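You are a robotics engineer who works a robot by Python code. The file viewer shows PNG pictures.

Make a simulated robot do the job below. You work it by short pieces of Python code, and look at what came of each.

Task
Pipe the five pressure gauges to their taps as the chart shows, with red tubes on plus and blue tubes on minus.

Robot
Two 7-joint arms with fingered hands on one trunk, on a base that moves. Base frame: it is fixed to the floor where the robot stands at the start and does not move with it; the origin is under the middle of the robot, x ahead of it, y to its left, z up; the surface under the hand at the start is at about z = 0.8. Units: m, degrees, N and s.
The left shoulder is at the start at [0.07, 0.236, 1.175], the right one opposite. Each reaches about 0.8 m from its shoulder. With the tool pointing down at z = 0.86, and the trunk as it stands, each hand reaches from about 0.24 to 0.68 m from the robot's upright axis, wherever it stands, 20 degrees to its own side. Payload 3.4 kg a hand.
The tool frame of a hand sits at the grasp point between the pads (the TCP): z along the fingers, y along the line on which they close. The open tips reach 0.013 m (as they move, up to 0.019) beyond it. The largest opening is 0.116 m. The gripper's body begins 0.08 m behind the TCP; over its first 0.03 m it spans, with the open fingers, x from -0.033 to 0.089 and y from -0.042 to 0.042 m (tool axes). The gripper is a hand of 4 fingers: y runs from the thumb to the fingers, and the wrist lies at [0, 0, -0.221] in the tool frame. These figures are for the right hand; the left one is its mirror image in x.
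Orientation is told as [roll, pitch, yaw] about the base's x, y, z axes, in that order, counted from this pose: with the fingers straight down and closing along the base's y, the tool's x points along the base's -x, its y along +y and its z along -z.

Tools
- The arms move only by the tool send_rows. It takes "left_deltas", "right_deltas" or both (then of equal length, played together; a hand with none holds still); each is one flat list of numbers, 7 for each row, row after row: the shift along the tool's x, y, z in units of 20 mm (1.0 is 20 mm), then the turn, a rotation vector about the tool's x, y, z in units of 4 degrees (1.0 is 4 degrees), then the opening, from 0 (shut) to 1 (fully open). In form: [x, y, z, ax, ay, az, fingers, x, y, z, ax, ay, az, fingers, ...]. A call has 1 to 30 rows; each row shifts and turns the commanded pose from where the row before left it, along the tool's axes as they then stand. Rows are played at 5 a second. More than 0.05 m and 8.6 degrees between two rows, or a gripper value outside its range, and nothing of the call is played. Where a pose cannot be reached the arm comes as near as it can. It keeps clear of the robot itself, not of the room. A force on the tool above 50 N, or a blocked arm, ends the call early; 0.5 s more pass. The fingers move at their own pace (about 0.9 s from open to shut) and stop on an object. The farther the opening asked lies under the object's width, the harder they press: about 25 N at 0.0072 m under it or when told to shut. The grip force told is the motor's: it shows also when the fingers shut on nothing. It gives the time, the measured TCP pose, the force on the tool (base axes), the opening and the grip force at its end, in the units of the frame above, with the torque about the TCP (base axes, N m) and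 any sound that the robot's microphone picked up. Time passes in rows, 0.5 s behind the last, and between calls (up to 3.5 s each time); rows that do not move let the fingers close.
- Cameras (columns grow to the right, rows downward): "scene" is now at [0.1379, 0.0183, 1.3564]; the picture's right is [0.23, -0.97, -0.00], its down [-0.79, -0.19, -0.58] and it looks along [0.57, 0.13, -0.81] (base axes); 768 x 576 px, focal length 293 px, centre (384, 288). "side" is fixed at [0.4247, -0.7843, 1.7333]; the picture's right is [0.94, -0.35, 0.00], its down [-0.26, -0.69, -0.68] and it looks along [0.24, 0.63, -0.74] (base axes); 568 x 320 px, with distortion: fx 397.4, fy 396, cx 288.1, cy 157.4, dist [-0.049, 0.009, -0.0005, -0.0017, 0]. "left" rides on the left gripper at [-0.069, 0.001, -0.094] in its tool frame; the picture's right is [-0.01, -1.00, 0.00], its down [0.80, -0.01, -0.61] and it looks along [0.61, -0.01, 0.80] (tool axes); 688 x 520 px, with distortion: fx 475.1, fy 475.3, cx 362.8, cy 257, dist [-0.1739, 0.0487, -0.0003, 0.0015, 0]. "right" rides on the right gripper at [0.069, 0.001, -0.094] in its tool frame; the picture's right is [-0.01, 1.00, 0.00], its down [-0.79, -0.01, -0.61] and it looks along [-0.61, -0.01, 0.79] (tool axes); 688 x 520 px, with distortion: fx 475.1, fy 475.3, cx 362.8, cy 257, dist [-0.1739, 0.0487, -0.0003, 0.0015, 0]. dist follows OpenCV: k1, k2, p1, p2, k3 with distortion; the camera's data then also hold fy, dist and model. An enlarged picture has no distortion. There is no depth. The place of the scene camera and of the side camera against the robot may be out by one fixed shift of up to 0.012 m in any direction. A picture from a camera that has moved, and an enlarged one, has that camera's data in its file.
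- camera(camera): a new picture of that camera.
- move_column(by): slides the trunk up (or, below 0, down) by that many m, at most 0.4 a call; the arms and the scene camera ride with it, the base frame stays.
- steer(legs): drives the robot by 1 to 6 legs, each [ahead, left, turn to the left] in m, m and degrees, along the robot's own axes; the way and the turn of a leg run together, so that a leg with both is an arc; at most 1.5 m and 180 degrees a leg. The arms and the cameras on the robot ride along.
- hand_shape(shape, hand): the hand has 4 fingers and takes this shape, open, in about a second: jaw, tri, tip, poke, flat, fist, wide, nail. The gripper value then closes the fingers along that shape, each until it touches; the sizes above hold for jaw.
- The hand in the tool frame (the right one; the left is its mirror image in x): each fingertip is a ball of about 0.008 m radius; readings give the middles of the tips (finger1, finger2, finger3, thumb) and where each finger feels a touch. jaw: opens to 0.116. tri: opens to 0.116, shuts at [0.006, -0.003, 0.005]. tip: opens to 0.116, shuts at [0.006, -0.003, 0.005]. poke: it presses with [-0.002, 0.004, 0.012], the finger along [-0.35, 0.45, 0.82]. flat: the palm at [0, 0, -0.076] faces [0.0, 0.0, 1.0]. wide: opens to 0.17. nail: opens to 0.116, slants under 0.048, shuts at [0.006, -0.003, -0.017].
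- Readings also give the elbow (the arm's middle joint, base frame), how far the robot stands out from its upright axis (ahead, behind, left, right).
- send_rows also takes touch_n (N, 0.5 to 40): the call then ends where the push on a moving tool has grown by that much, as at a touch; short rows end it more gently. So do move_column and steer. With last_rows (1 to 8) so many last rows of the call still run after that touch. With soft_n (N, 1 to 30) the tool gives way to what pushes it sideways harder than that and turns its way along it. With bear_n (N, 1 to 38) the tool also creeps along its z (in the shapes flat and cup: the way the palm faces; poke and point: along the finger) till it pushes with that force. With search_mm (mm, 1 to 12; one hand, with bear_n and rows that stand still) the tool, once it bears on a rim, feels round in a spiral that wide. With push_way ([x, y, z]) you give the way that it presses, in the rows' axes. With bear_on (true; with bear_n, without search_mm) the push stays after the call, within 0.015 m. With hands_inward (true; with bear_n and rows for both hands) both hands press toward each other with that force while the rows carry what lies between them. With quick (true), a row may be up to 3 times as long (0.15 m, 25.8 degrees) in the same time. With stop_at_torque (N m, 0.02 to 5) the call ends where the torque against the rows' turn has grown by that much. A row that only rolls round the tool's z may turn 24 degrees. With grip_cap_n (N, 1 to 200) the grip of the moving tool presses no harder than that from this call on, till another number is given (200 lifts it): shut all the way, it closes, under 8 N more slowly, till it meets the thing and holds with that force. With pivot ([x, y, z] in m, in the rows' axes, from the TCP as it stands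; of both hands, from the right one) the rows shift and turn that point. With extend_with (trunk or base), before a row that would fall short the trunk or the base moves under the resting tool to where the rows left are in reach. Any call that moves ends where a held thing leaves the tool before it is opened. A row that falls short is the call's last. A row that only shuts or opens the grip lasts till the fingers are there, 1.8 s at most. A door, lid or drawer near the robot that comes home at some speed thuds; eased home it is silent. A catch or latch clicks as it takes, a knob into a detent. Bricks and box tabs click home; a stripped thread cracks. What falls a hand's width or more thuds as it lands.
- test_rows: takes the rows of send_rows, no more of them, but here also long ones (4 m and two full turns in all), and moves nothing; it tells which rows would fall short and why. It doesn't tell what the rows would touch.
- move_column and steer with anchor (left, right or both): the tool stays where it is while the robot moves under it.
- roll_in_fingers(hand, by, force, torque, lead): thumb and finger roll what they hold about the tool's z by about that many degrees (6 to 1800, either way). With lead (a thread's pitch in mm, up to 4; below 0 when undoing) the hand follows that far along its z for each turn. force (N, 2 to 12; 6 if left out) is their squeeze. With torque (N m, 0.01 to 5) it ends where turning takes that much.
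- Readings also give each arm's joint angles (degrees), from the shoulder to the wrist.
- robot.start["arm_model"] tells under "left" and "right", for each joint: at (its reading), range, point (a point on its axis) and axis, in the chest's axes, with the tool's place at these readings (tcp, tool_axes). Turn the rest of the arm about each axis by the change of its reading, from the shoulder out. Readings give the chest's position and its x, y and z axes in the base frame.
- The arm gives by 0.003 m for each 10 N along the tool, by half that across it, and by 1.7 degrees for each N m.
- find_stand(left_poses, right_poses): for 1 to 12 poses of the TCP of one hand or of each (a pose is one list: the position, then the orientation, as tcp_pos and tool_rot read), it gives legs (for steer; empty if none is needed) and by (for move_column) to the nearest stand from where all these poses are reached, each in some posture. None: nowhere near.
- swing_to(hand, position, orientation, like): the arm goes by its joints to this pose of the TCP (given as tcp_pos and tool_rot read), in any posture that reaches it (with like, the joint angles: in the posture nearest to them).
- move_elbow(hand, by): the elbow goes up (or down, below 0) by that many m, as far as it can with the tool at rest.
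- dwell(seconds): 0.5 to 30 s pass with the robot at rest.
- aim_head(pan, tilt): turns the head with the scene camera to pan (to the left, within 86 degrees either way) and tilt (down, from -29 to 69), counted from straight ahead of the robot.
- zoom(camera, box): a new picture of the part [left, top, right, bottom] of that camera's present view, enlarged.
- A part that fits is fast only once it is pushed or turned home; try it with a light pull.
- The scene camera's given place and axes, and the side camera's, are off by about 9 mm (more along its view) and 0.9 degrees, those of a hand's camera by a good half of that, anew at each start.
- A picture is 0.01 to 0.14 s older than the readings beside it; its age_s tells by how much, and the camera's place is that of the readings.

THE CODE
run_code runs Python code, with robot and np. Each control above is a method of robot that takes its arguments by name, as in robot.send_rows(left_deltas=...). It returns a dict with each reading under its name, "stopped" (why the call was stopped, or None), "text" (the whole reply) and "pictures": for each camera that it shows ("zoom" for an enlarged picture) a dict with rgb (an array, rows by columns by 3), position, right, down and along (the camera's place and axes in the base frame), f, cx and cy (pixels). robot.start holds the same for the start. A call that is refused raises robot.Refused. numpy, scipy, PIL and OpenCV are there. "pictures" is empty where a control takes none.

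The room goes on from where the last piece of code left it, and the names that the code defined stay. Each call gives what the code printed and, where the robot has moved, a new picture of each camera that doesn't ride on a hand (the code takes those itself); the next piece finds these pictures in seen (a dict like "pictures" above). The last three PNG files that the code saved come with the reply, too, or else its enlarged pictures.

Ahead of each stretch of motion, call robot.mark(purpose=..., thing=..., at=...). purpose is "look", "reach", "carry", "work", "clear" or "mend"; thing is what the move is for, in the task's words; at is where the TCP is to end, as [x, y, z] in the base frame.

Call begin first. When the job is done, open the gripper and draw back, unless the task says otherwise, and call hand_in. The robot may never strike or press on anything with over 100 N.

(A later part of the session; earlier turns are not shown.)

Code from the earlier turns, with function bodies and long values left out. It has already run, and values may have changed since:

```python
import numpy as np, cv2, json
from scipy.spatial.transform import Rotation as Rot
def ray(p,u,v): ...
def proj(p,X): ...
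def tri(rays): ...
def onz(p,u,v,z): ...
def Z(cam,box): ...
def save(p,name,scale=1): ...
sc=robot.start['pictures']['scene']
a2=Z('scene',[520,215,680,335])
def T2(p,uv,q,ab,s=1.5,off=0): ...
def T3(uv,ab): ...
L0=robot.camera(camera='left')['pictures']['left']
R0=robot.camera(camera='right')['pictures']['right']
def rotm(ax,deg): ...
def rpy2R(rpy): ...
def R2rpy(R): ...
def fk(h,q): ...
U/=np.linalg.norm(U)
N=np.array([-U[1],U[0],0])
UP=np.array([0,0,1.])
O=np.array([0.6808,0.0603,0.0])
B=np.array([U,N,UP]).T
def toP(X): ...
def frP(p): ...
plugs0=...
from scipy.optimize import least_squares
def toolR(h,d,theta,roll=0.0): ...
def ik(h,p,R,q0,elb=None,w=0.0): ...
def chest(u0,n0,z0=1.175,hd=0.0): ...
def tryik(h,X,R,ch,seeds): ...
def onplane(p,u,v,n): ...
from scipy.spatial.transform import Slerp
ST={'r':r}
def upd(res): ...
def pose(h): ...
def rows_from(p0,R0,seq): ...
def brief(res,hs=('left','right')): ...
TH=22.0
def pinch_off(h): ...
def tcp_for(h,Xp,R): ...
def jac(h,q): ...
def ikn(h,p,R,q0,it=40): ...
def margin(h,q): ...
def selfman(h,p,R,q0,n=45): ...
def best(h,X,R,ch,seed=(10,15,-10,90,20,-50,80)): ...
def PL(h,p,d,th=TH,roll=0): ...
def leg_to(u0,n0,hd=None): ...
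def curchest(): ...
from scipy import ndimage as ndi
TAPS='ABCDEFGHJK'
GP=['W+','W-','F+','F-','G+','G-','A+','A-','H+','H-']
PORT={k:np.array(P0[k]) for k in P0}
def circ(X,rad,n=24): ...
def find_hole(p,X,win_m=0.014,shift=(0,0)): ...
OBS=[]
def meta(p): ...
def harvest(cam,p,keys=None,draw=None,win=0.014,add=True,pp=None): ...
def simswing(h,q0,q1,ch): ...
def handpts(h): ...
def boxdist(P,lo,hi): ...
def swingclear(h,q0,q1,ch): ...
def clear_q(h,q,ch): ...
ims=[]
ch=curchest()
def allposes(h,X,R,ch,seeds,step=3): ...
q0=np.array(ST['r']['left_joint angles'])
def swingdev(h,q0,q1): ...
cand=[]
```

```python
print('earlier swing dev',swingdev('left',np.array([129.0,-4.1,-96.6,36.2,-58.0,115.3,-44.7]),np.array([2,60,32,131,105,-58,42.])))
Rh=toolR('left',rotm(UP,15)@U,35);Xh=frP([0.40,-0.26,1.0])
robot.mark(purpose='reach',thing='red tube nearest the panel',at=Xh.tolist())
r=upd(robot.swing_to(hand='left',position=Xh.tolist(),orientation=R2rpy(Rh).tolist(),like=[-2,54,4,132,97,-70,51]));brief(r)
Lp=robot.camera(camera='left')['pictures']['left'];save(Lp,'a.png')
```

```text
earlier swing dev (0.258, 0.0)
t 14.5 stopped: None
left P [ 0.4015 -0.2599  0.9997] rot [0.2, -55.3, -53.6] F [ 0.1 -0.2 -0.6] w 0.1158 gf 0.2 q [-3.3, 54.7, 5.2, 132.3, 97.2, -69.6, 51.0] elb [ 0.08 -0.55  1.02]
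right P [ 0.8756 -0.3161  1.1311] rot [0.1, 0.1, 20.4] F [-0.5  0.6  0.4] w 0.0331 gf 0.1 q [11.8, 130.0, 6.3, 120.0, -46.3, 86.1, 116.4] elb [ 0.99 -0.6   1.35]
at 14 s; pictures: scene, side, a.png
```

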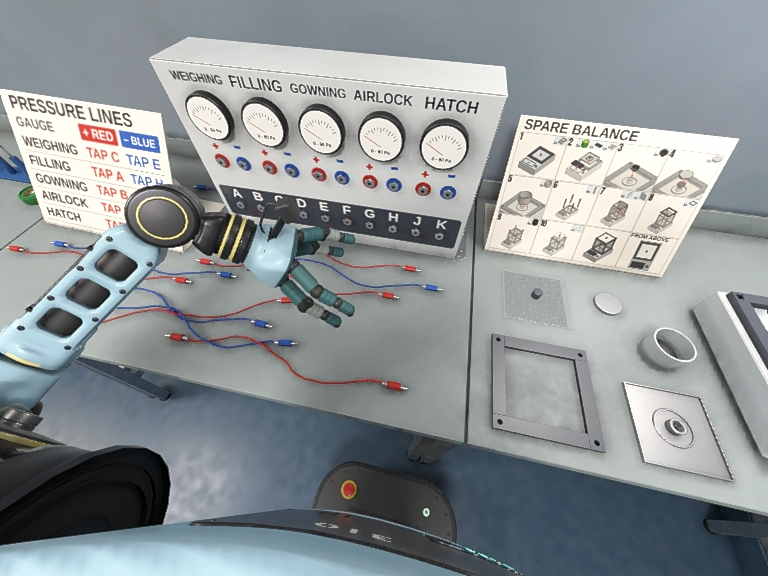

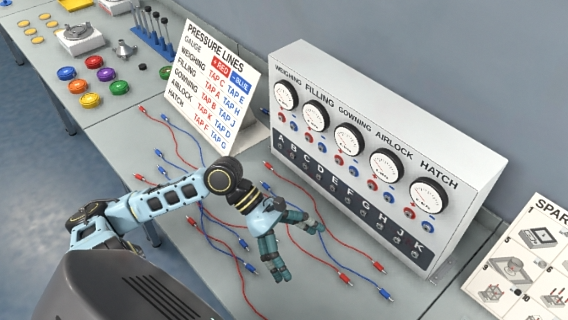

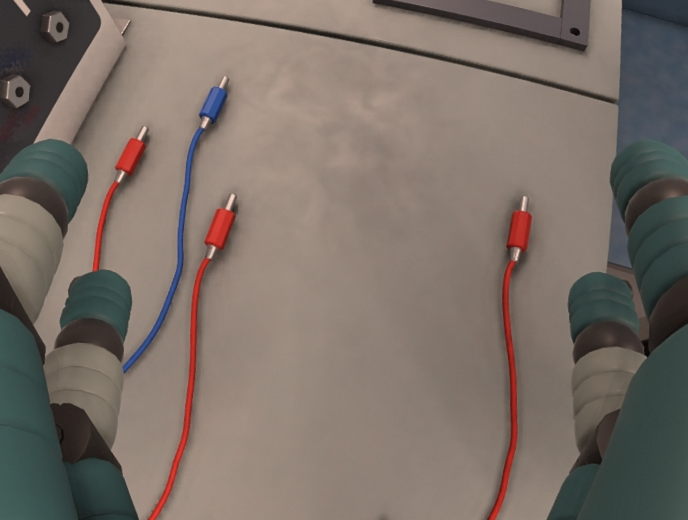

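```python
p=Z('left',[0,0,160,125]);g_,im=harvest('left',p,keys=['J','K']);print(g_);save(im,'a.png')
CAMS=['scene','side','left','right']
CAL={c:np.zeros(6) for c in CAMS}
def cam_apply(p,d):
    R=np.array([p['right'],p['down'],p['along']],float).T;u_,s_,v_=np.linalg.svd(R);R=u_@v_
    q=dict(p);q['position']=np.array(p['position'])+R@d[3:];R=R@Rot.from_rotvec(d[:3]).as_matrix()
    q['right'],q['down'],q['along']=R.T;return q
def cal(cam,p): return cam_apply(p,CAL[cam])
def grid(pp):
    du,dn,z1,z2,yaw,sp,half=pp;Uu=rotm(UP,yaw)@U;C=frP([0.3+du,-0.008+dn,0]);out={}
    for i,k in enumerate(TAPS): out[k]=C+Uu*(i-4.5)*sp+UP*z1
    for i,k in enumerate(GP): out[k]=C+Uu*((i//2-2)*2*sp+(half if i%2 else -half))+UP*z2
    return out
PP=np.array([0,0,0.87,0.986,0,0.055,0.025])
TIES=[] # (cam,meta,name,u,v)
def bundle(verbose=True):
    global PP,PORT,TP
    allo=OBS+TIES
    groups={}
    for o in allo: groups.setdefault((o[0],tuple(np.round(o[1]['position'],4))),[]).append(o)
    gk=list(groups);tn=sorted({o[2] for o in TIES});T0=[tri([ray(cal(o[0],o[1]),o[3],o[4]) for o in TIES if o[2]==n])[0] for n in tn]
    pre={}
    for k in gk:
        p=groups[k][0][1];R=np.array([p['right'],p['down'],p['along']],float).T;u_,s_,v_=np.linalg.svd(R);R=u_@v_
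        xy=[]
        for o in groups[k]:
            q=dict(o[1]);q['right'],q['down'],q['along']=np.eye(3);d=ray(q,o[3],o[4])[1];xy.append(d[:2]/d[2])
        sig=np.array([(0.7 if o[2] in PORT else 1.5)/min(o[1]['f'],2000) for o in groups[k]])
        pre[k]=(np.array(p['position'],float),R,np.array(xy),[o[2] for o in groups[k]],sig)
    pr={'scene':(0.012,0.012),'side':(0.012,0.012),'left':(0.007,0.004),'right':(0.007,0.004)}
    def f(x,det=False):
        G=grid(x[:7]);G.update({n:x[31+6*len(gk)+3*i:][:3] for i,n in enumerate(tn)});out=[];dd={}
        for i,k in enumerate(gk):
            ci=CAMS.index(k[0]);nz=x[31+6*i:37+6*i];d=x[7+6*ci:13+6*ci]+nz;o,R,xy,ks,sig=pre[k]
            o2=o+R@d[3:];R2=R@Rot.from_rotvec(d[:3]).as_matrix();Xc=(np.array([G[n] for n in ks])-o2)@R2
            e=(Xc[:,:2]/Xc[:,2:]-xy);out.append((e/sig[:,None]).ravel());s_=(1e-6,1e-6) if k[0]=='side' else (0.0007,0.0003)
            out.append(nz/np.repeat(s_,3));dd[k]=(len(ks),round(float(np.sqrt((e**2).sum(1).mean())*Xc[:,2].mean()*1000),2),np.degrees(nz[:3]).round(2),(nz[3:]*1000).round(2))
        for ci,c in enumerate(CAMS): out.append(x[7+6*ci:13+6*ci]/np.repeat(pr[c],3))
        return dd if det else np.concatenate(out)
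    x0=np.r_[PP,np.concatenate([CAL[c] for c in CAMS]),np.zeros(6*len(gk)),np.ravel(T0)]
    s=least_squares(f,x0,loss='soft_l1',f_scale=2,x_scale='jac',max_nfev=30);x=s.x;sd_=np.sqrt(np.diag(np.linalg.inv(s.jac.T@s.jac)))
    PP=x[:7].copy();PORT=grid(PP);TP={n:x[31+6*len(gk)+3*i:][:3] for i,n in enumerate(tn)}
    for ci,c in enumerate(CAMS): CAL[c]=x[7+6*ci:13+6*ci].copy()
    print('panel',PP.round(4),'sd',sd_[:7].round(4))
    for ci,c in enumerate(CAMS): print(c,np.degrees(CAL[c][:3]).round(2),(CAL[c][3:]*1000).round(1),'sd',np.degrees(sd_[7+6*ci:10+6*ci]).round(2),(sd_[10+6*ci:13+6*ci]*1000).round(1))
    if verbose:
        for k,v in f(x,True).items(): print(k[0],toP(k[1]).round(2),v)
bundle()
```

```text
{'J': (array([119.41519102, 363.20732551]), 69.01243117821068, 0.007721573256758362), 'K': (array([266.31840801, 129.81997101]), 72.57571405452265, 0.007719148337088639)}
panel [-0.0014 -0.0034  0.8762  0.9913  0.3046  0.055   0.025 ] sd [2.400e-03 1.100e-03 2.100e-03 2.000e-03 1.082e-01 1.000e-04 1.000e-04]
scene [-0.13  0.77 -0.52] [-6.6 -3.1  1.7] sd [0.08 0.06 0.09] [3.  1.9 1.7]
side [ 0.07  0.34 -0.37] [-10.7   2.3  -7.5] sd [0.12 0.14 0.12] [3.2 3.  2.7]
left [ 0.26 -0.17  0.24] [ 5.4 -3.   9.4] sd [0.1  0.12 0.09] [1.8 2.7 1.1]
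right [-0.25  0.17  0.31] [3.2 4.  0.6] sd [0.24 0.2  0.16] [3.1 2.9 1.7]
scene [-0.16 -0.52  1.36] (22, 0.04, array([-0.01,  0.01, -0.01]), array([-0.01,  0.04, -0.01]))
side [ 0.69 -0.55  1.73] (24, 0.07, array([ 0.,  0., -0.]), array([-0.,  0., -0.]))
scene [ 0.53 -0.52  1.36] (21, 0.04, array([ 0.01, -0.  ,  0.01]), array([ 0.01, -0.04,  0.01]))
right [ 0.21 -0.52  1.31] (11, 0.2, array([ 0.03, -0.01,  0.  ]), array([-0.04, -0.12,  0.03]))
right [ 0.21 -0.52  1.23] (9, 0.33, array([-0.03,  0.01,  0.  ]), array([ 0.05,  0.14, -0.03]))
left [ 0.28 -0.28  1.29] (14, 0.06, array([ 0.01, -0.01,  0.  ]), array([-0.  , -0.05,  0.01]))
left [ 0.36 -0.27  1.11] (2, 0.02, array([-0.,  0., -0.]), array([0.03, 0.04, 0.03]))
at 14 s; pictures: a.png
```

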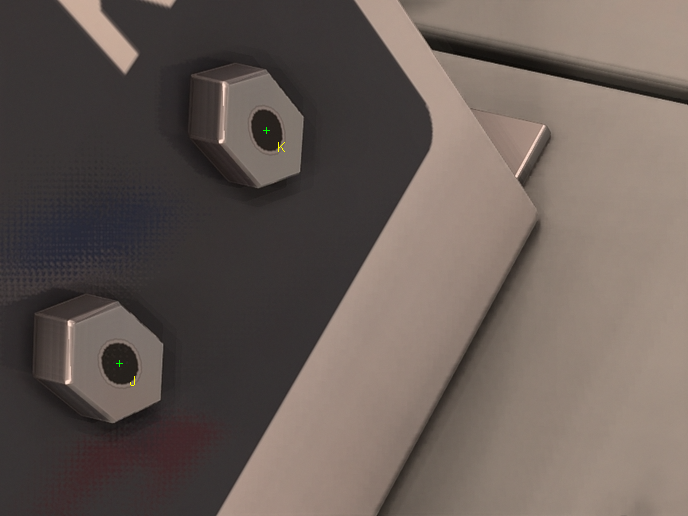

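```python
pA=Z('left',[462,185,577,272]);pB=Z('left',[75,115,190,202])
save(np.hstack([pA['rgb'],pB['rgb']]),'a.png')
pC=Z('scene',[370,367,420,405]);pD=Z('scene',[385,250,435,288]);save(np.hstack([pC['rgb'],pD['rgb']]),'b.png')
print(pA['f'],pC['f'])
```

```text
2664.8 4442.6
at 14 s; pictures: a.png, b.png
```

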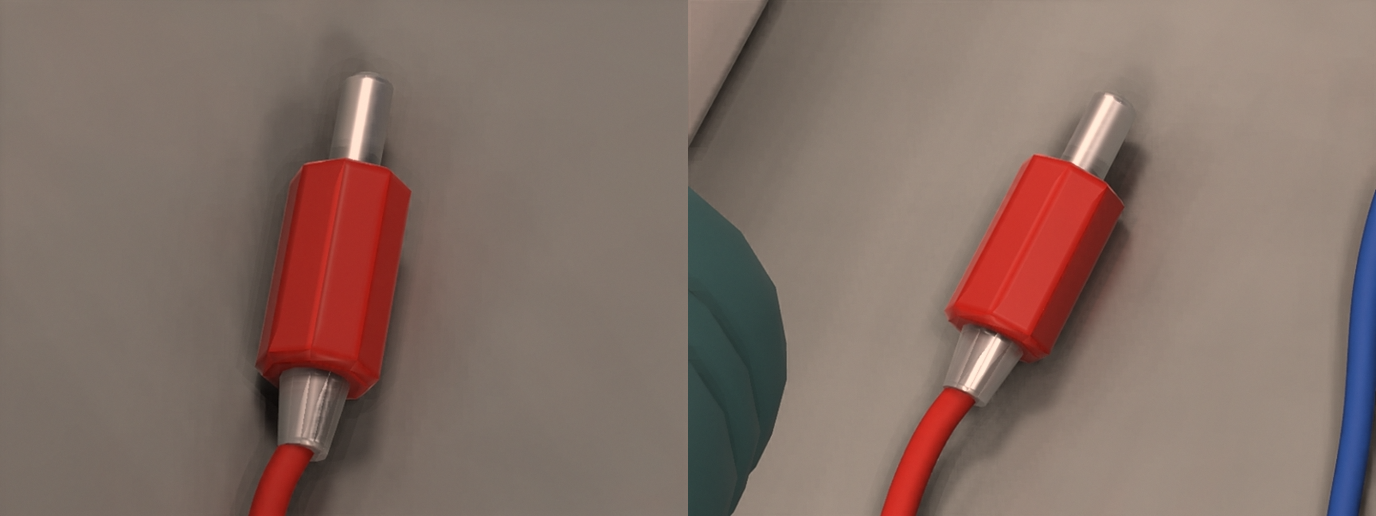

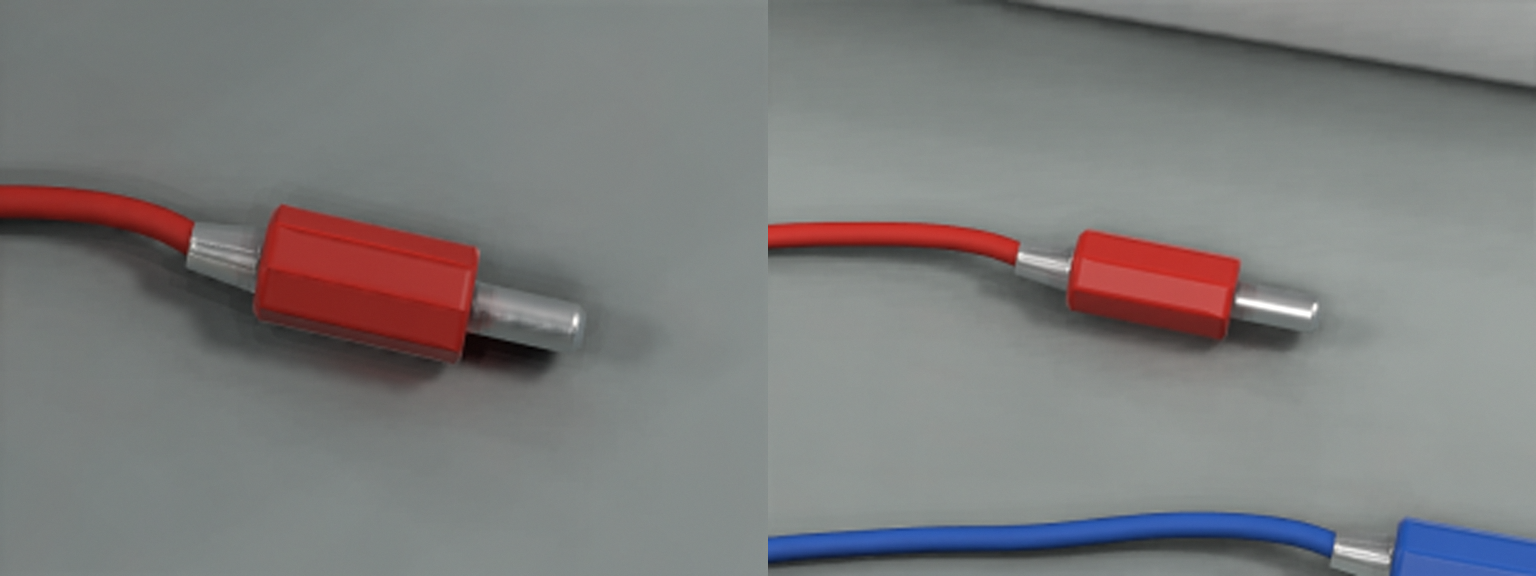

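```python
def colmask(rgb,col):
    g=np.asarray(rgb).astype(float)+1;r_,g_,b_=g[...,0],g[...,1],g[...,2]
    if col=='r': return (r_-np.maximum(g_,b_))/(r_+g_+b_)*3-0.62
    return np.minimum((b_-r_)/(r_+g_+b_)*3-0.38,(b_-g_)/(r_+g_+b_)*3-0.22)
BL,BW=0.026,0.015
def frame_of(d):
    d=np.asarray(d,float);d=d/np.linalg.norm(d);s=np.cross(UP,d);s/=np.linalg.norm(s);return d,s,np.cross(d,s)
def bodyverts(C,d,roll=0,L=None,W=None,fr=None):
    L=L or BL;W=W or BW;d,s,t=fr or frame_of(d);a=np.radians(22.5+45*np.arange(8)+roll);ring=np.outer(np.cos(a),s)+np.outer(np.sin(a),t);Rr=W/2/np.cos(np.pi/8)*0.99
    return np.vstack([C+d*x+ring*rr for x,rr in [(L/2,Rr-0.0005),(L/2-0.0005,Rr),(-L/2+0.0012,Rr),(-L/2,Rr-0.0012)]])
def sdpoly(pts,poly):
    h=poly[cv2.convexHull(poly.astype(np.float32),returnPoints=False).ravel()];e=np.roll(h,-1,0)-h;n=np.c_[e[:,1],-e[:,0]];n/=np.linalg.norm(n,axis=1,keepdims=True)+1e-12
    if ((h.mean(0)-h)*n).sum()>0: n=-n
    return (pts@n.T-(h*n).sum(1)).max(1)
def body_outline(p,col,uv,minpx,hull=True,n=80):
    m=(ndi.gaussian_filter(colmask(p['rgb'],col),0.8)>0).astype(np.uint8)
    k=max(3,int(minpx)|1);mo=cv2.morphologyEx(m,cv2.MORPH_OPEN,cv2.getStructuringElement(cv2.MORPH_ELLIPSE,(k,k)))
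    nl,lab,st,cen=cv2.connectedComponentsWithStats(mo)
    if nl<2: return None
    i=1+np.argmin(np.linalg.norm(cen[1:]-uv,axis=1));kk=max(3,int(minpx*0.45)|1)
    mm=cv2.dilate((lab==i).astype(np.uint8),cv2.getStructuringElement(cv2.MORPH_ELLIPSE,(kk,kk)))&m
    c=max(cv2.findContours(mm,cv2.RETR_EXTERNAL,cv2.CHAIN_APPROX_NONE)[0],key=len)[:,0].astype(float)
    if hull:
        c=c[np.abs(sdpoly(c,c))<minpx*0.06+1]
    c=c[np.linspace(0,len(c)-1,min(n,len(c))).astype(int)]
    v=c-cen[i];return c+0.5*v/np.linalg.norm(v,axis=1,keepdims=True)
def zoom_at(cam,X,half=0.04):
    base=robot.camera(camera=cam)['pictures'][cam];pc=cal(cam,base);c=proj(pc,X);s=base['f']/((np.asarray(X)-pc['position'])@pc['along'])
    H,W=base['rgb'].shape[:2];hh=max(half*s,H/14);hw=hh*W/H
    x0=np.clip(c[0]-hw,0,max(0,W-2*hw));y0=np.clip(c[1]-hh,0,max(0,H-2*hh))
    return Z(cam,[x0,y0,min(W,x0+2*hw),min(H,y0+2*hh)])
ZT=0.801
def fit_plug(views,col,C0,d0,free=('z',),draw=None):
    """views: [(cam,pic)] -> centre, direction"""
    V=[]
    for cam,p in views:
        pc=cal(cam,p);s=pc['f']/((C0-pc['position'])@pc['along']);o=body_outline(pc,col,proj(pc,C0),0.008*s)
        V.append((pc,o,s))
    y0=np.degrees(np.arctan2(d0[1],d0[0]))
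    def un(x):
        C=np.array([x[0],x[1],x[2]]);d=np.array([np.cos(np.radians(x[3])),np.sin(np.radians(x[3])),np.tan(np.radians(x[7]))]);return C,d/np.linalg.norm(d)
    def f(x):
        C,d=un(x);vv=bodyverts(C,d,x[4],x[5],x[6])
        out=[sdpoly(o,proj(pc,vv))/s*1000 for pc,o,s in V]
        out.append([(x[2]-ZT-BW/2)*(1 if 'z' in free else 1e5),x[4]*0.02,(x[5]-BL)*(10 if 'size' in free else 1e5),(x[6]-BW)*(10 if 'size' in free else 1e5),x[7]*(0.01 if 'pitch' in free else 10)])
        return np.concatenate(out)
    Cs=C0.copy()
    pc,o,s=V[0];Cs=onz(pc,*o.mean(0),C0[2])
    s=least_squares(f,np.r_[Cs,y0,0,BL,BW,0],x_scale=[1e-3]*3+[3,10,1e-3,1e-3,3],loss='soft_l1',f_scale=0.3,diff_step=None)
    C,d=un(s.x)
    if draw:
        ims=[]
        for pc,o,s_ in V:
            im=np.asarray(pc['rgb']).copy();h=cv2.convexHull(proj(pc,bodyverts(C,d,*s.x[4:7])).astype(np.float32));cv2.polylines(im,[np.round(h*8).astype(np.int32)],True,(0,255,0),1,shift=3)
            for q in o: cv2.circle(im,tuple(np.round(q).astype(int)),1,(255,255,0),-1)
            cv2.drawMarker(im,tuple(np.round(proj(pc,C+d*(BL/2+0.014))).astype(int)),(0,255,255),cv2.MARKER_CROSS,9,1)
            ims.append(cv2.resize(im,(int(im.shape[1]*450/im.shape[0]),450)))
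        save(np.hstack(ims),draw)
    return C,d,s.x[4:7],float(np.sqrt(np.mean(s.fun[:-5]**2)))
def ang(d): return float(np.degrees(np.arctan2(d@N,d@U)))
PLUG={}
for k,col in [('r1R','r'),('b1R','b'),('r2R','r'),('r5R','r')]:
    C0=onz(cal('scene',sc),*plugs0[k],0.808)
    vs=[(c,zoom_at(c,C0,0.03)) for c in ('left','scene','side') if not(c=='side' and k=='r5R')]
    C,d,x,e=fit_plug(vs,col,C0,U,free=('z','size'),draw='a.png' if k=='r1R' else 'b.png' if k=='b1R' else None);PLUG[k]=(C,d)
    print(k,toP(C).round(4),round(ang(d),1),x.round(4),round(e,2))
```

```text
r1R [ 0.493  -0.0617  0.808 ] -1.3 [0.6276 0.0258 0.0127] 0.3
b1R [ 0.5503 -0.1068  0.8078] 0.3 [0.5364 0.0257 0.0128] 0.37
r2R [ 0.4569 -0.1495  0.8073] 0.1 [-3.1063  0.026   0.0128] 0.3
r5R [ 0.5088 -0.3452  0.8078] 0.1 [5.9286 0.0258 0.0127] 0.28
at 14 s; pictures: none, as the robot has not moved
```

```python
BW=0.0129;BL=0.026
def pinch(h):
    p,R=pose(h);return p+R@pinch_off(h),R
def make_seq(h,wps,g=None,v=0.04,w=7.5,nmin=2,gspan=(0,1),start=None,blend=0.035):
    """wps: [(pinch position, R)]; smooth rows through them"""
    X0,R0=start or pinch(h);Xs=[X0]+[np.asarray(x,float) for x,_ in wps];Rs=Rot.from_matrix([R0]+[R for _,R in wps])
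    seg=[max(np.linalg.norm(Xs[i+1]-Xs[i])/v,np.degrees((Rs[i].inv()*Rs[i+1]).magnitude())/w,1e-3) for i in range(len(wps))]
    T=np.r_[0,np.cumsum(seg)];M=400;tt=np.linspace(0,T[-1],M)
    P=np.array([np.interp(tt,T,np.array(Xs)[:,k]) for k in range(3)]).T;Q=Slerp(T,Rs)(np.clip(tt,0,T[-1])).as_quat()
    for i in range(1,M): Q[i]*=np.sign(Q[i]@Q[i-1])
    if len(wps)>1 and blend>0:
        sg=min(blend/v/2,min(seg)/3.5)/T[-1]*M;k=int(4*sg)+1
        def sm(A):
            E=np.vstack([2*A[0]-A[k:0:-1],A,2*A[-1]-A[-2:-k-2:-1]]);return ndi.gaussian_filter1d(E,max(sg,1e-3),axis=0)[k:-k]
        P,Q=sm(P),sm(Q)
    n=max(nmin,int(np.ceil(T[-1]))+(1 if T[-1]>1.5 else 0));sp=np.ones(n)
    if n>2: sp[0]=sp[-1]=0.5
    s=np.cumsum(sp)/sp.sum();g0=GR[h];g=g0 if g is None else g;out=[]
    for si in s:
        x=np.array([np.interp(si*(M-1),np.arange(M),P[:,k]) for k in range(3)]);q=np.array([np.interp(si*(M-1),np.arange(M),Q[:,k]) for k in range(4)]);R=Rot.from_quat(q).as_matrix()
        out.append((tcp_for(h,x,R),R,g0+(g-g0)*np.clip((si-gspan[0])/(gspan[1]-gspan[0]),0,1)))
    return out
GR={'left':1.0,'right':0.28}
def play(h,seq,test=False,quiet=False,**kw):
    p,R=pose(h);rows=rows_from(p,R,seq)
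    if test:
        return robot.test_rows(**{h+'_deltas':rows})['text']
    res=upd(robot.send_rows(**{h+'_deltas':rows},**kw));GR[h]=seq[-1][2]
    if not quiet:
        brief(res,(h,));p1,R1=pose(h);print('   err mm',((p1-seq[-1][0])@B*1000).round(1),'deg',(np.degrees(Rot.from_matrix(R1@seq[-1][1].T).as_rotvec())@B).round(2),'pinch',toP(pinch(h)[0]).round(4),'rows',len(seq))
    return res
def dirP(a): return rotm(UP,a)@U
Rg=toolR('left',dirP(12),TH);Xg=frP([0.47,-0.115,0.87])
seq=make_seq('left',[(Xg,Rg)],g=0.26);print(play('left',seq,test=True))
robot.mark(purpose='reach',thing='red tube nearest the panel',at=seq[-1][0].tolist())
r=play('left',seq);print(r['left_fingertips'])
Lp=robot.camera(camera='left')['pictures']['left'];save(Lp,'a.png')
hs=zoom_at('scene',pose('left')[0]-pose('left')[1][:,2]*0.06,0.12);save(hs,'b.png')
hd_=zoom_at('side',pose('left')[0]-pose('left')[1][:,2]*0.06,0.10);save(hd_,'c.png',1.5)
```

```text
every row is in reach
left fingertips at the last pose, as now bent (base frame): [[0.808, -0.394, 0.904], [0.8, -0.382, 0.869], [0.689, -0.455, 0.869], [0.697, -0.467, 0.904]]
t 16.9 stopped: None
left P [ 0.4701 -0.113   0.8887] rot [-0.4, -67.7, -56.3] F [-0.8  1.1 -0.3] w 0.0299 gf 0.0 q [24.2, 27.4, -22.0, 83.4, 95.0, -66.5, 19.2] elb [ 0.2  -0.45  0.96]
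  > left joints allow a turn about the tool's z of: [190.0, -150.0]
   err mm [-3.2  1.3 -0.4] deg [-0.21  0.26 -0.1 ] pinch [ 0.4667 -0.1138  0.8696] rows 6
[[-0.0189, 0.0227, 0.0052], [0.0186, 0.023, 0.0054], [0.0191, -0.0229, 0.0052], [-0.0189, -0.023, 0.0048]]
at 17 s; pictures: scene, side, a.png, b.png, c.png
```

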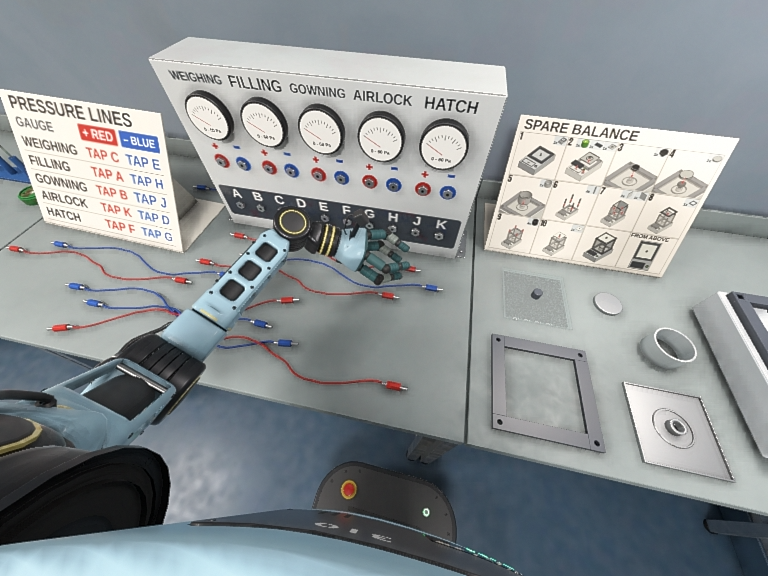

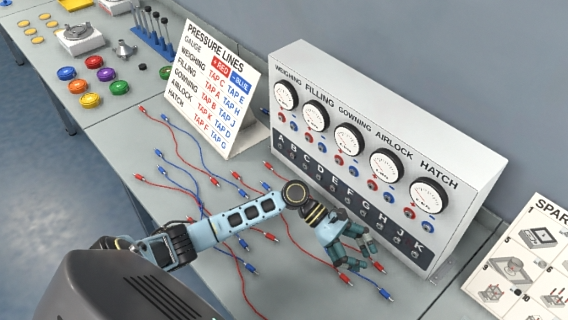

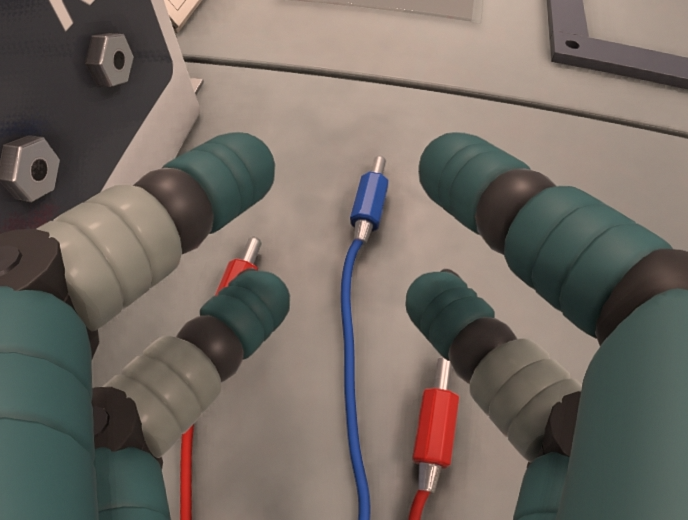

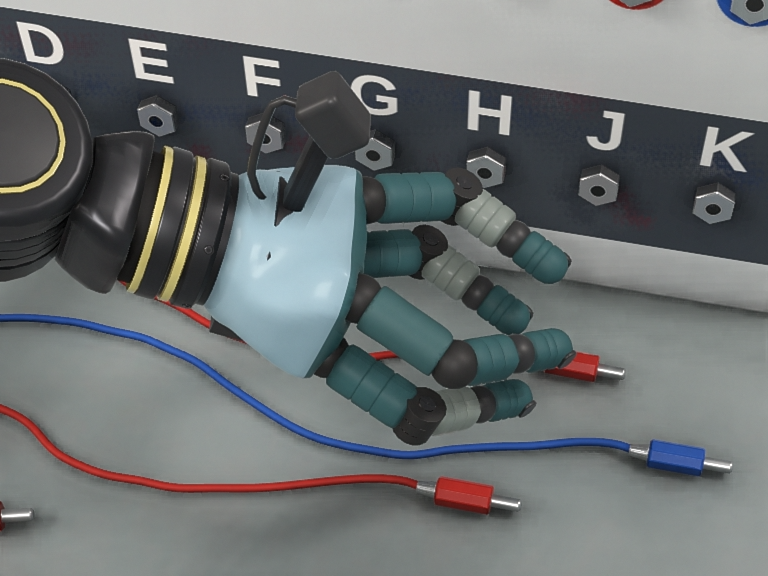

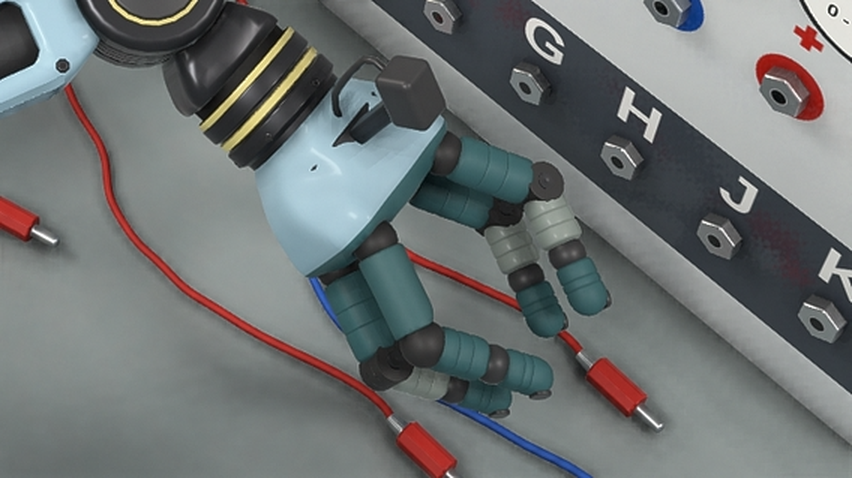

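```python
p=Z('left',[0,20,250,210]);g_,im=harvest('left',p,keys=['J','K']);print(g_)
# plug centres as tie points
def plug_tie(cam,name,col,C0,p=None):
    p=p or zoom_at(cam,C0,0.03);C,d,x,e=fit_plug([(cam,p)],col,C0,U);uv=proj(cal(cam,p),C);TIES.append((cam,meta(p),name,uv[0],uv[1]));return toP(C).round(4),round(ang(d),1),round(e,2)
for k,col in [('b1R','b'),('r2R','r')]:
    for cam in ('left','scene','side'): print(k,cam,plug_tie(cam,k,col,PLUG[k][0]))
bundle()
print({k:toP(v).round(4) for k,v in TP.items()})
pl,Rl=pose('left')
def intool(a,b):
    X,e=tri([ray(cal('scene',hs),*a),ray(cal('side',hd_),b[0]/1.5,b[1]/1.5)]);return ((X-pl)@Rl).round(4),e
print('knuckle far',intool((463,185),(545,182)),'knuckle near',intool((456,363),(422,346)),'low near knuckle',intool((420,417),(384,366)))
print('joint2',intool((513,239),(568,254)),'cam',intool((333,111),(411,92)),'tip',intool((553,266),(590,297)))
im=np.asarray(hs['rgb']).copy();pc=cal('scene',hs)
for t in ST['r']['left_fingertips']:
    X=pl+Rl@np.array(t);s=pc['f']/((X-pc['position'])@pc['along']);cv2.circle(im,tuple(np.round(proj(pc,X)).astype(int)),int(0.008*s),(255,255,0),1)
save(im,'a.png')
im=np.asarray(Lp['rgb']).copy();pc=cal('left',Lp)
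for t in ST['r']['left_fingertips']:
    X=pl+Rl@np.array(t);s=pc['f']/((X-pc['position'])@pc['along']);cv2.circle(im,tuple(np.round(proj(pc,X)).astype(int)),int(0.008*s),(255,255,0),1)
save(im,'b.png')
```

```text
{}
Traceback (most recent call last):
  File "code35", line 7, in <module>
    for cam in ('left','scene','side'): print(k,cam,plug_tie(cam,k,col,PLUG[k][0]))
                                                    ~~~~~~~~^^^^^^^^^^^^^^^^^^^^^^
  File "code35", line 5, in plug_tie
    p=p or zoom_at(cam,C0,0.03);C,d,x,e=fit_plug([(cam,p)],col,C0,U);uv=proj(cal(cam,p),C);TIES.append((cam,meta(p),name,uv[0],uv[1]));return toP(C).round(4),round(ang(d),1),round(e,2)
                                        ~~~~~~~~^^^^^^^^^^^^^^^^^^^^
  File "code33", line 49, in fit_plug
    pc,o,s=V[0];Cs=onz(pc,*o.mean(0),C0[2])
                           ^^^^^^
AttributeError: 'NoneType' object has no attribute 'mean'
at 17 s; pictures: 098_zoom.png, 100_zoom.png
```

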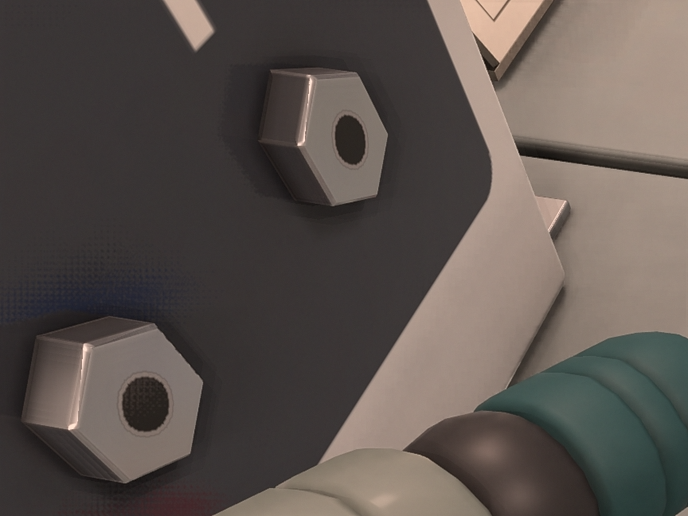

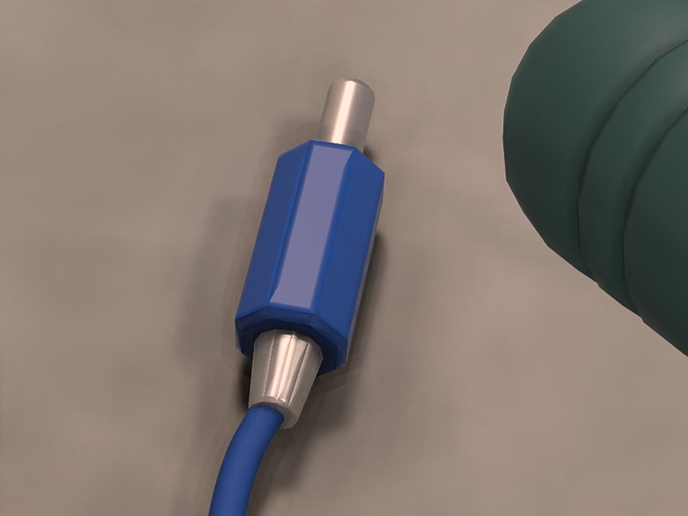

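```python
WB={'left':np.array([0.87,1,1.1]),'right':np.array([1.03,1,0.98]),'scene':np.array([1.03,1,1.]),'side':np.array([1.04,1,1.])}
def cal(cam,p):
    q=cam_apply(p,CAL[cam])
    if 'rgb' in p: q['rgb']=np.clip(np.asarray(p['rgb'])*WB[cam],0,255).astype(np.uint8)
    return q
p=Z('left',[0,20,250,210]);pc=cal('left',p);print(p['f'],[proj(pc,PORT[k]) for k in 'JK'],[proj(p,PORT[k]) for k in 'JK'])
def harvest(cam,p,keys=None,draw=None,win=0.008,add=True):
    pc=cal(cam,p);im=pc['rgb'].copy();got={}
    for k in (keys or PORT):
        if (PORT[k]-pc['position'])@pc['along']<0.03: continue
        f=find_hole(pc,PORT[k],win)
        if f is None: continue
        s=pc['f']/((PORT[k]-pc['position'])@pc['along']);got[k]=(f[0].round(1).tolist(),round(f[1]),round(f[2]*1000,1),((f[0]-proj(pc,PORT[k]))/s*1000).round(2).tolist())
        cv2.drawMarker(im,tuple(int(round(x)) for x in f[0]),(0,255,0),cv2.MARKER_CROSS,7,1);cv2.putText(im,k,(int(f[0][0])+10,int(f[0][1])+22),0,0.45,(255,255,0),1)
        if add and f[1]>35 and 0.0062<f[2]<0.0082: OBS.append((cam,meta(p),k,f[0][0],f[0][1]))
    if draw: save(im,draw)
    return got,im
print(harvest('left',p,keys=['J','K'],add=False,draw='a.png')[0])
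```

```text
1066.2 [array([189.29655185, 409.58219801]), array([383.48335786, 149.08425062])] [array([270.72502801, 392.83355207]), array([442.57668447, 147.20568104])]
{'J': ([145.1, 403.8], 76, 7.4, [-5.81, -0.75]), 'K': ([349.7, 139.5], 74, 7.4, [-5.31, -1.51])}
at 17 s; pictures: a.png
```

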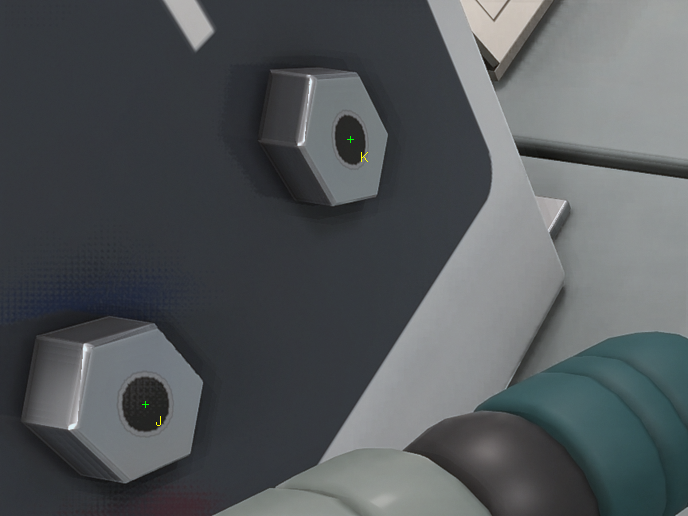

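```python
harvest('left',p,keys=['J','K'])
for k,col in [('b1R','b'),('r2R','r')]:
    for cam in ('left','scene','side'):
        if not(k=='r2R' and cam=='side'): print(k,cam,plug_tie(cam,k,col,PLUG[k][0]))
bundle()
print({k:toP(v).round(4) for k,v in TP.items()})
pl,Rl=pose('left')
print('cam in tool',((Lp['position']-pl)@Rl).round(4),(np.array([Lp['right'],Lp['down'],Lp['along']])@Rl).round(4))
def intool(a,b):
    X,e=tri([ray(cal('scene',hs),*a),ray(cal('side',hd_),b[0]/1.5,b[1]/1.5)]);return ((X-pl)@Rl).round(4),e
print('knuckle far',intool((463,185),(545,182)),'knuckle near',intool((456,363),(422,346)),'low near knuckle',intool((420,417),(384,366)))
print('joint2',intool((513,239),(568,254)),'cam',intool((333,111),(411,92)),'tip',intool((553,266),(590,297)))
def drawtips(cam,p,h):
    pl,Rl=pose(h);pc=cal(cam,p);im=pc['rgb'].copy()
    for t in ST['r'][h+'_fingertips']:
        X=pl+Rl@np.array(t);s=pc['f']/((X-pc['position'])@pc['along']);cv2.circle(im,tuple(np.round(proj(pc,X)).astype(int)),int(0.008*s),(255,255,0),1)
    return im
save(drawtips('scene',hs,'left'),'a.png');save(drawtips('left',Lp,'left'),'b.png');save(drawtips('side',hd_,'left'),'c.png',1.5)
```

```text
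b1R left (array([ 0.5553, -0.1021,  0.8021]), 0.2, 0.26)
b1R scene (array([ 0.5511, -0.1072,  0.808 ]), 0.3, 0.12)
b1R side (array([ 0.55  , -0.1069,  0.8077]), 0.4, 0.19)
r2R left (array([ 0.4565, -0.1473,  0.8047]), 0.3, 0.2)
r2R scene (array([ 0.4564, -0.1439,  0.7986]), 0.0, 0.13)
panel [-3.400e-03 -8.000e-04  8.752e-01  9.899e-01  3.803e-01  5.490e-02
  2.500e-02] sd [0.002  0.0009 0.0019 0.0019 0.0995 0.0001 0.0001]
scene [-0.06  0.76 -0.57] [-7.9 -4.3  5.7] sd [0.08 0.06 0.08] [2.6 1.5 1.8]
side [ 0.12  0.31 -0.46] [-9.5  1.9 -3. ] sd [0.12 0.13 0.11] [3.1 2.5 2.5]
left [ 0.27 -0.47  0.24] [ 5.2 -1.  11.9] sd [0.07 0.12 0.08] [1.1 2.5 1.2]
right [-0.29  0.26  0.24] [5.  4.5 3.5] sd [0.24 0.2  0.16] [3.  2.9 1.8]
scene [-0.16 -0.52  1.36] (22, 0.05, array([-0.04,  0.02, -0.01]), array([-0.01,  0.21, -0.03]))
side [ 0.69 -0.55  1.73] (25, 0.15, array([ 0.,  0., -0.]), array([-0.,  0., -0.]))
scene [ 0.53 -0.52  1.36] (21, 0.06, array([ 0.02, -0.  ,  0.01]), array([ 0.06, -0.1 ,  0.02]))
right [ 0.21 -0.52  1.31] (11, 0.24, array([ 0.03, -0.01,  0.  ]), array([-0.04, -0.13,  0.05]))
right [ 0.21 -0.52  1.23] (9, 0.39, array([-0.03,  0.01,  0.  ]), array([ 0.06,  0.15, -0.03]))
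left [ 0.28 -0.28  1.29] (14, 0.13, array([-0.  ,  0.03,  0.01]), array([-0.03, -0.03, -0.02]))
left [ 0.36 -0.27  1.11] (2, 0.06, array([ 0.02, -0.14, -0.02]), array([-0.83, -0.08, -0.51]))
left [ 0.41 -0.12  0.99] (4, 0.05, array([-0.02,  0.05,  0.01]), array([1.21, 0.1 , 0.68]))
scene [ 0.53 -0.52  1.36] (2, 0.24, array([ 0.02, -0.01, -0.  ]), array([-0.06, -0.1 ,  0.01]))
{'b1R': array([ 0.5484, -0.1036,  0.807 ]), 'r2R': array([ 0.455, -0.147,  0.807])}
cam in tool [-0.0707  0.0024 -0.0945] [[-0.0076 -1.      0.    ]
 [ 0.7946 -0.0061 -0.6072]
 [ 0.6071 -0.0046  0.7945]]
knuckle far (array([-0.0264,  0.0471, -0.0376]), [0.0003, 0.0003]) knuckle near (array([-0.0244, -0.0498, -0.0398]), [0.0002, 0.0002]) low near knuckle (array([ 0.0141, -0.0485, -0.0393]), [0.0007, 0.0007])
joint2 (array([-0.0186,  0.0329, -0.0107]), [0.0003, 0.0003]) cam (array([-0.0813,  0.0003, -0.1127]), [0.0001, 0.0001]) tip (array([-0.0199,  0.0232,  0.0069]), [0.0009, 0.0009])
at 17 s; pictures: a.png, b.png, c.png
```

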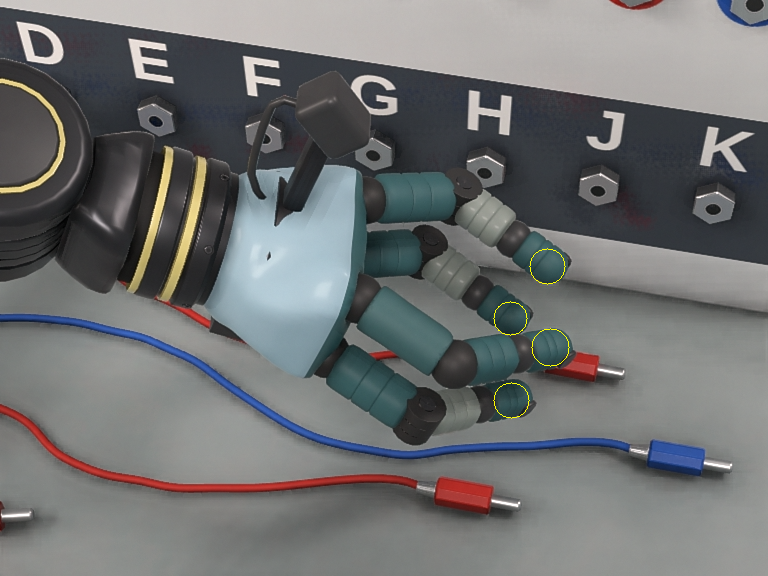

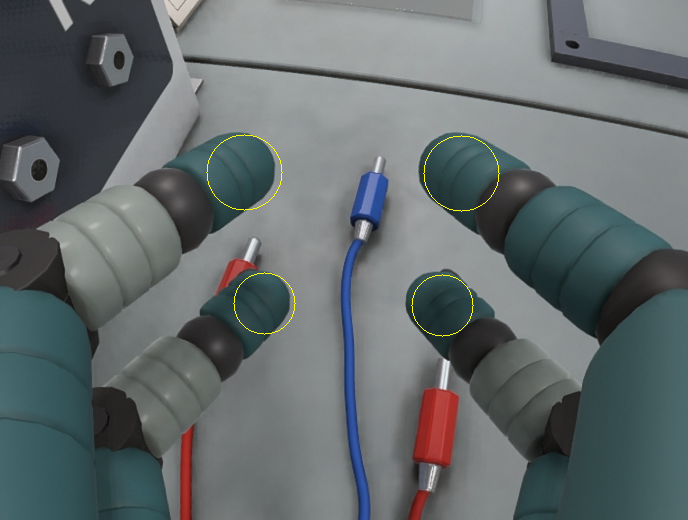

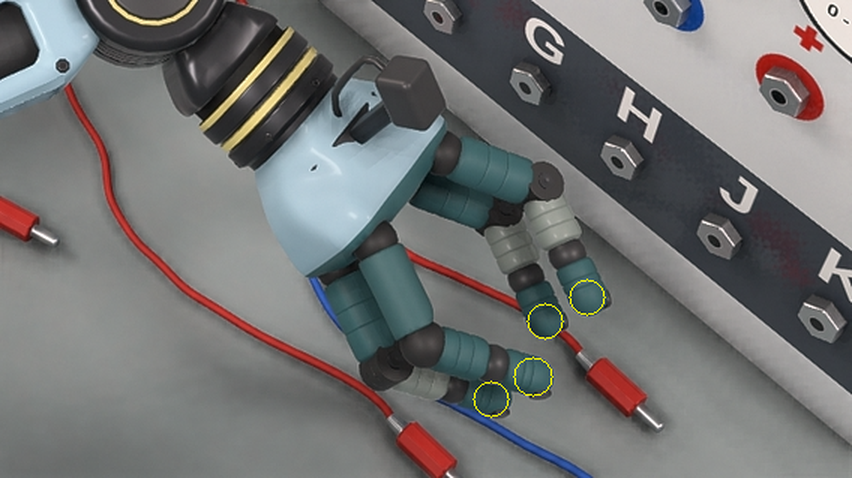

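```python
def fresh(cam='left'):
    res=robot.camera(camera=cam)
    if 'left_tcp_pos' in res: ST['r']=res
    return res
res=fresh();print(res.keys());brief(res,('left',)) if 'left_tcp_pos' in res else print(res['text'])
Lp=res['pictures']['left'];print(meta(Lp))
pl,Rl=pose('left');print('cam in tool',((Lp['position']-pl)@Rl).round(4))
print('L0',((L0['position']-np.array(robot.start['left_tcp_pos']))@rpy2R(robot.start['left_tool_rot'])).round(4))
print([ (toP(o[1]['position']).round(4),o[1]['age_s']) for o in OBS+TIES if o[0]=='left'][-8:])
```

```text
dict_keys(['stopped', 'text', 'taken', 'pictures'])
taken
{'position': array([ 0.7162, -0.3665,  0.99  ]), 'right': array([-0.8339, -0.5519,  0.0097]), 'down': array([-0.4806,  0.7172, -0.5047]), 'along': array([ 0.2716, -0.4255, -0.8632]), 'f': 475.1, 'cx': 362.8, 'cy': 257.0, 'fy': 475.3, 'dist': array([-0.1739,  0.0487, -0.0003,  0.0015,  0.    ]), 'model': 'radial', 'age_s': 0.074}
cam in tool [-0.0707  0.0024 -0.0945]
L0 [-0.0693  0.0021 -0.0934]
[(array([ 0.2822, -0.284 ,  1.2901]), 0.09), (array([ 0.2822, -0.284 ,  1.2901]), 0.09), (array([ 0.363 , -0.2688,  1.11  ]), 0.08), (array([ 0.363 , -0.2688,  1.11  ]), 0.08), (array([ 0.4102, -0.123 ,  0.99  ]), 0.074), (array([ 0.4102, -0.123 ,  0.99  ]), 0.074), (array([ 0.4102, -0.123 ,  0.99  ]), 0.074), (array([ 0.4102, -0.123 ,  0.99  ]), 0.074)]
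at 17 s; pictures: none, as the robot has not moved
```

```python
def camR(p):
    R=np.array([p['right'],p['down'],p['along']],float).T;u_,s_,v_=np.linalg.svd(R);return u_@v_
def mount_from(p,tp,rot):
    R=rpy2R(rot);return (np.array(p['position'])-np.array(tp))@R,R.T@camR(p)
mL=mount_from(L0,robot.start['left_tcp_pos'],robot.start['left_tool_rot']);mR=mount_from(R0,robot.start['right_tcp_pos'],robot.start['right_tool_rot'])
Rn=robot.camera(camera='right')['pictures']['right'];mR2=mount_from(Rn,ST['r']['right_tcp_pos'],ST['r']['right_tool_rot'])
for m in (mL,mR,mR2): print(m[0].round(4),m[1].T.round(4).tolist())
MOUNT={'left':(np.array([-0.0692,0.0014,-0.0938]),mL[1]),'right':(np.array([0.0692,0.0014,-0.0938]),mR[1])}
def pose_cam(h,p=None):
    p=p or robot.camera(camera=h)['pictures'][h];R=camR(p)@MOUNT[h][1].T;return np.array(p['position'])-R@MOUNT[h][0],R
p1,R1_=pose_cam('left');print('vs target',((p1-seq[-1][0])@B*1000).round(1),(np.degrees(Rot.from_matrix(R1_@seq[-1][1].T).as_rotvec())@B).round(2))
print(robot.test_rows(left_deltas=[0,0,0,0,0,0,0.26]))
```

```text
[-0.0693  0.0021 -0.0934] [[-0.01, -0.9999, -0.0006], [0.7945, -0.0076, -0.6072], [0.6072, -0.0065, 0.7945]]
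[ 0.069  -0.001  -0.0943] [[-0.0103, 0.9999, 0.001], [-0.7943, -0.0076, -0.6074], [-0.6074, -0.007, 0.7944]]
[ 0.0691  0.0015 -0.0946] [[-0.0093, 1.0, 0.0001], [-0.7949, -0.0073, -0.6067], [-0.6066, -0.0057, 0.7949]]
vs target [-3.6  2.4  1.3] [-0.07  0.29 -0.11]
{'stopped': None, 'text': 'every row is in reach\nleft fingertips at the last pose, as now bent (base frame): [[0.772, -0.418, 0.904], [0.764, -0.406, 0.869], [0.725, -0.431, 0.869], [0.733, -0.443, 0.904]]', 'every row is in reach': '', 'left fingertips at the last pose, as now bent (base frame)': [[0.772, -0.418, 0.904], [0.764, -0.406, 0.869], [0.725, -0.431, 0.869], [0.733, -0.443, 0.904]], 'pictures': {}}
at 17 s; pictures: scene, side
```

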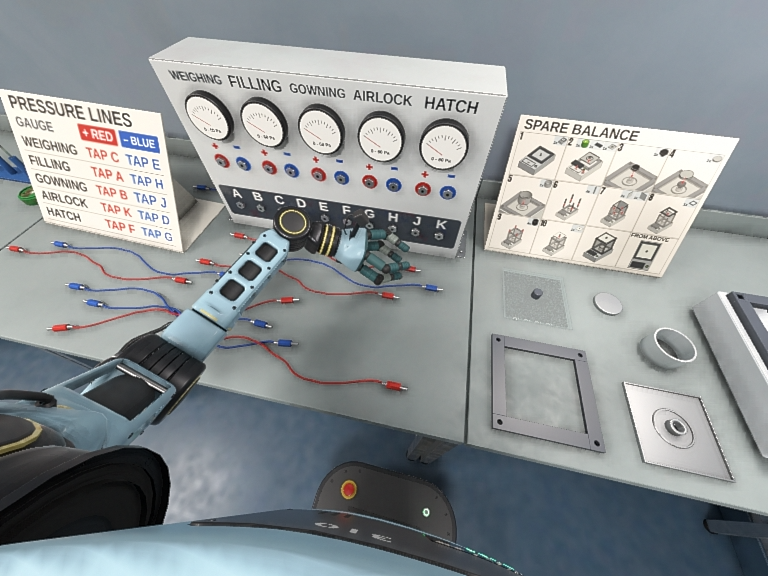

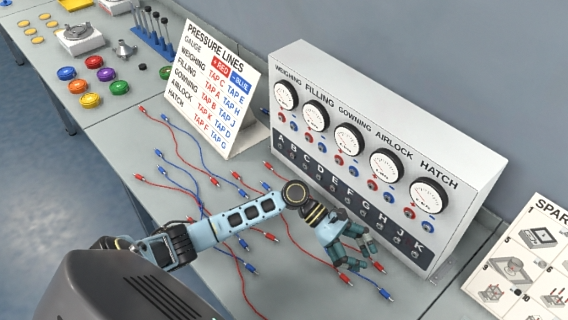

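```python
def ortho(cam,p,u0,u1,n0,n1,z=None,ppm=1400,marks=()):
    z=ZT+0.003 if z is None else z;pc=cal(cam,p);W=int((u1-u0)*ppm);H=int((n1-n0)*ppm)
    uu,nn=np.meshgrid(u0+np.arange(W)/ppm,n1-np.arange(H)/ppm);X=O+uu.reshape(-1,1)*U+nn.reshape(-1,1)*N+z*UP
    uv=proj(pc,X).reshape(H,W,2).astype(np.float32);im=cv2.remap(pc['rgb'],uv[...,0],uv[...,1],cv2.INTER_CUBIC)
    st=0.05 if u1-u0<0.5 else 0.1
    for u in np.arange(np.ceil(u0/st)*st,u1,st):
        x=int((u-u0)*ppm);im[:,x]=im[:,x]*0.7+76;cv2.putText(im,'%.2f'%u,(x+2,H-4),0,0.4,(255,255,0),1)
    for n in np.arange(np.ceil(n0/st)*st,n1,st):
        y=min(H-1,int((n1-n)*ppm));im[y]=im[y]*0.7+76;cv2.putText(im,'%.2f'%n,(2,y-2),0,0.4,(255,255,0),1)
    for (X,rad) in marks:
        q=toP(X);cv2.circle(im,(int((q[0]-u0)*ppm),int((n1-q[1])*ppm)),max(1,int(rad*ppm)),(0,255,0),1)
    return im
ZT=0.8005;TH=20.0
C,d,x,e=fit_plug([('scene',pD),('left',pB)],'r',PLUG['r1R'][0],U);print(toP(C).round(4),ang(d),e);PLUG['r1R']=(C,d)
Rg=toolR('left',dirP(5),TH);Xg=C-d*0.006-N*0.006
mk=[(Xg+Rg@np.array([0,y,z]),rad) for y,z,rad in[(0.025,0,0.008),(-0.025,0,0.008),(0.05,-0.044,0.0105),(-0.05,-0.044,0.0105)]]
save(ortho('scene',a2,0.3,0.62,-0.2,0.0,ppm=3000,marks=mk),'a.png')
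```

```text
[ 0.4914 -0.0595  0.8053] -0.8897950158553497 0.7619340802782925
at 17 s; pictures: a.png
```

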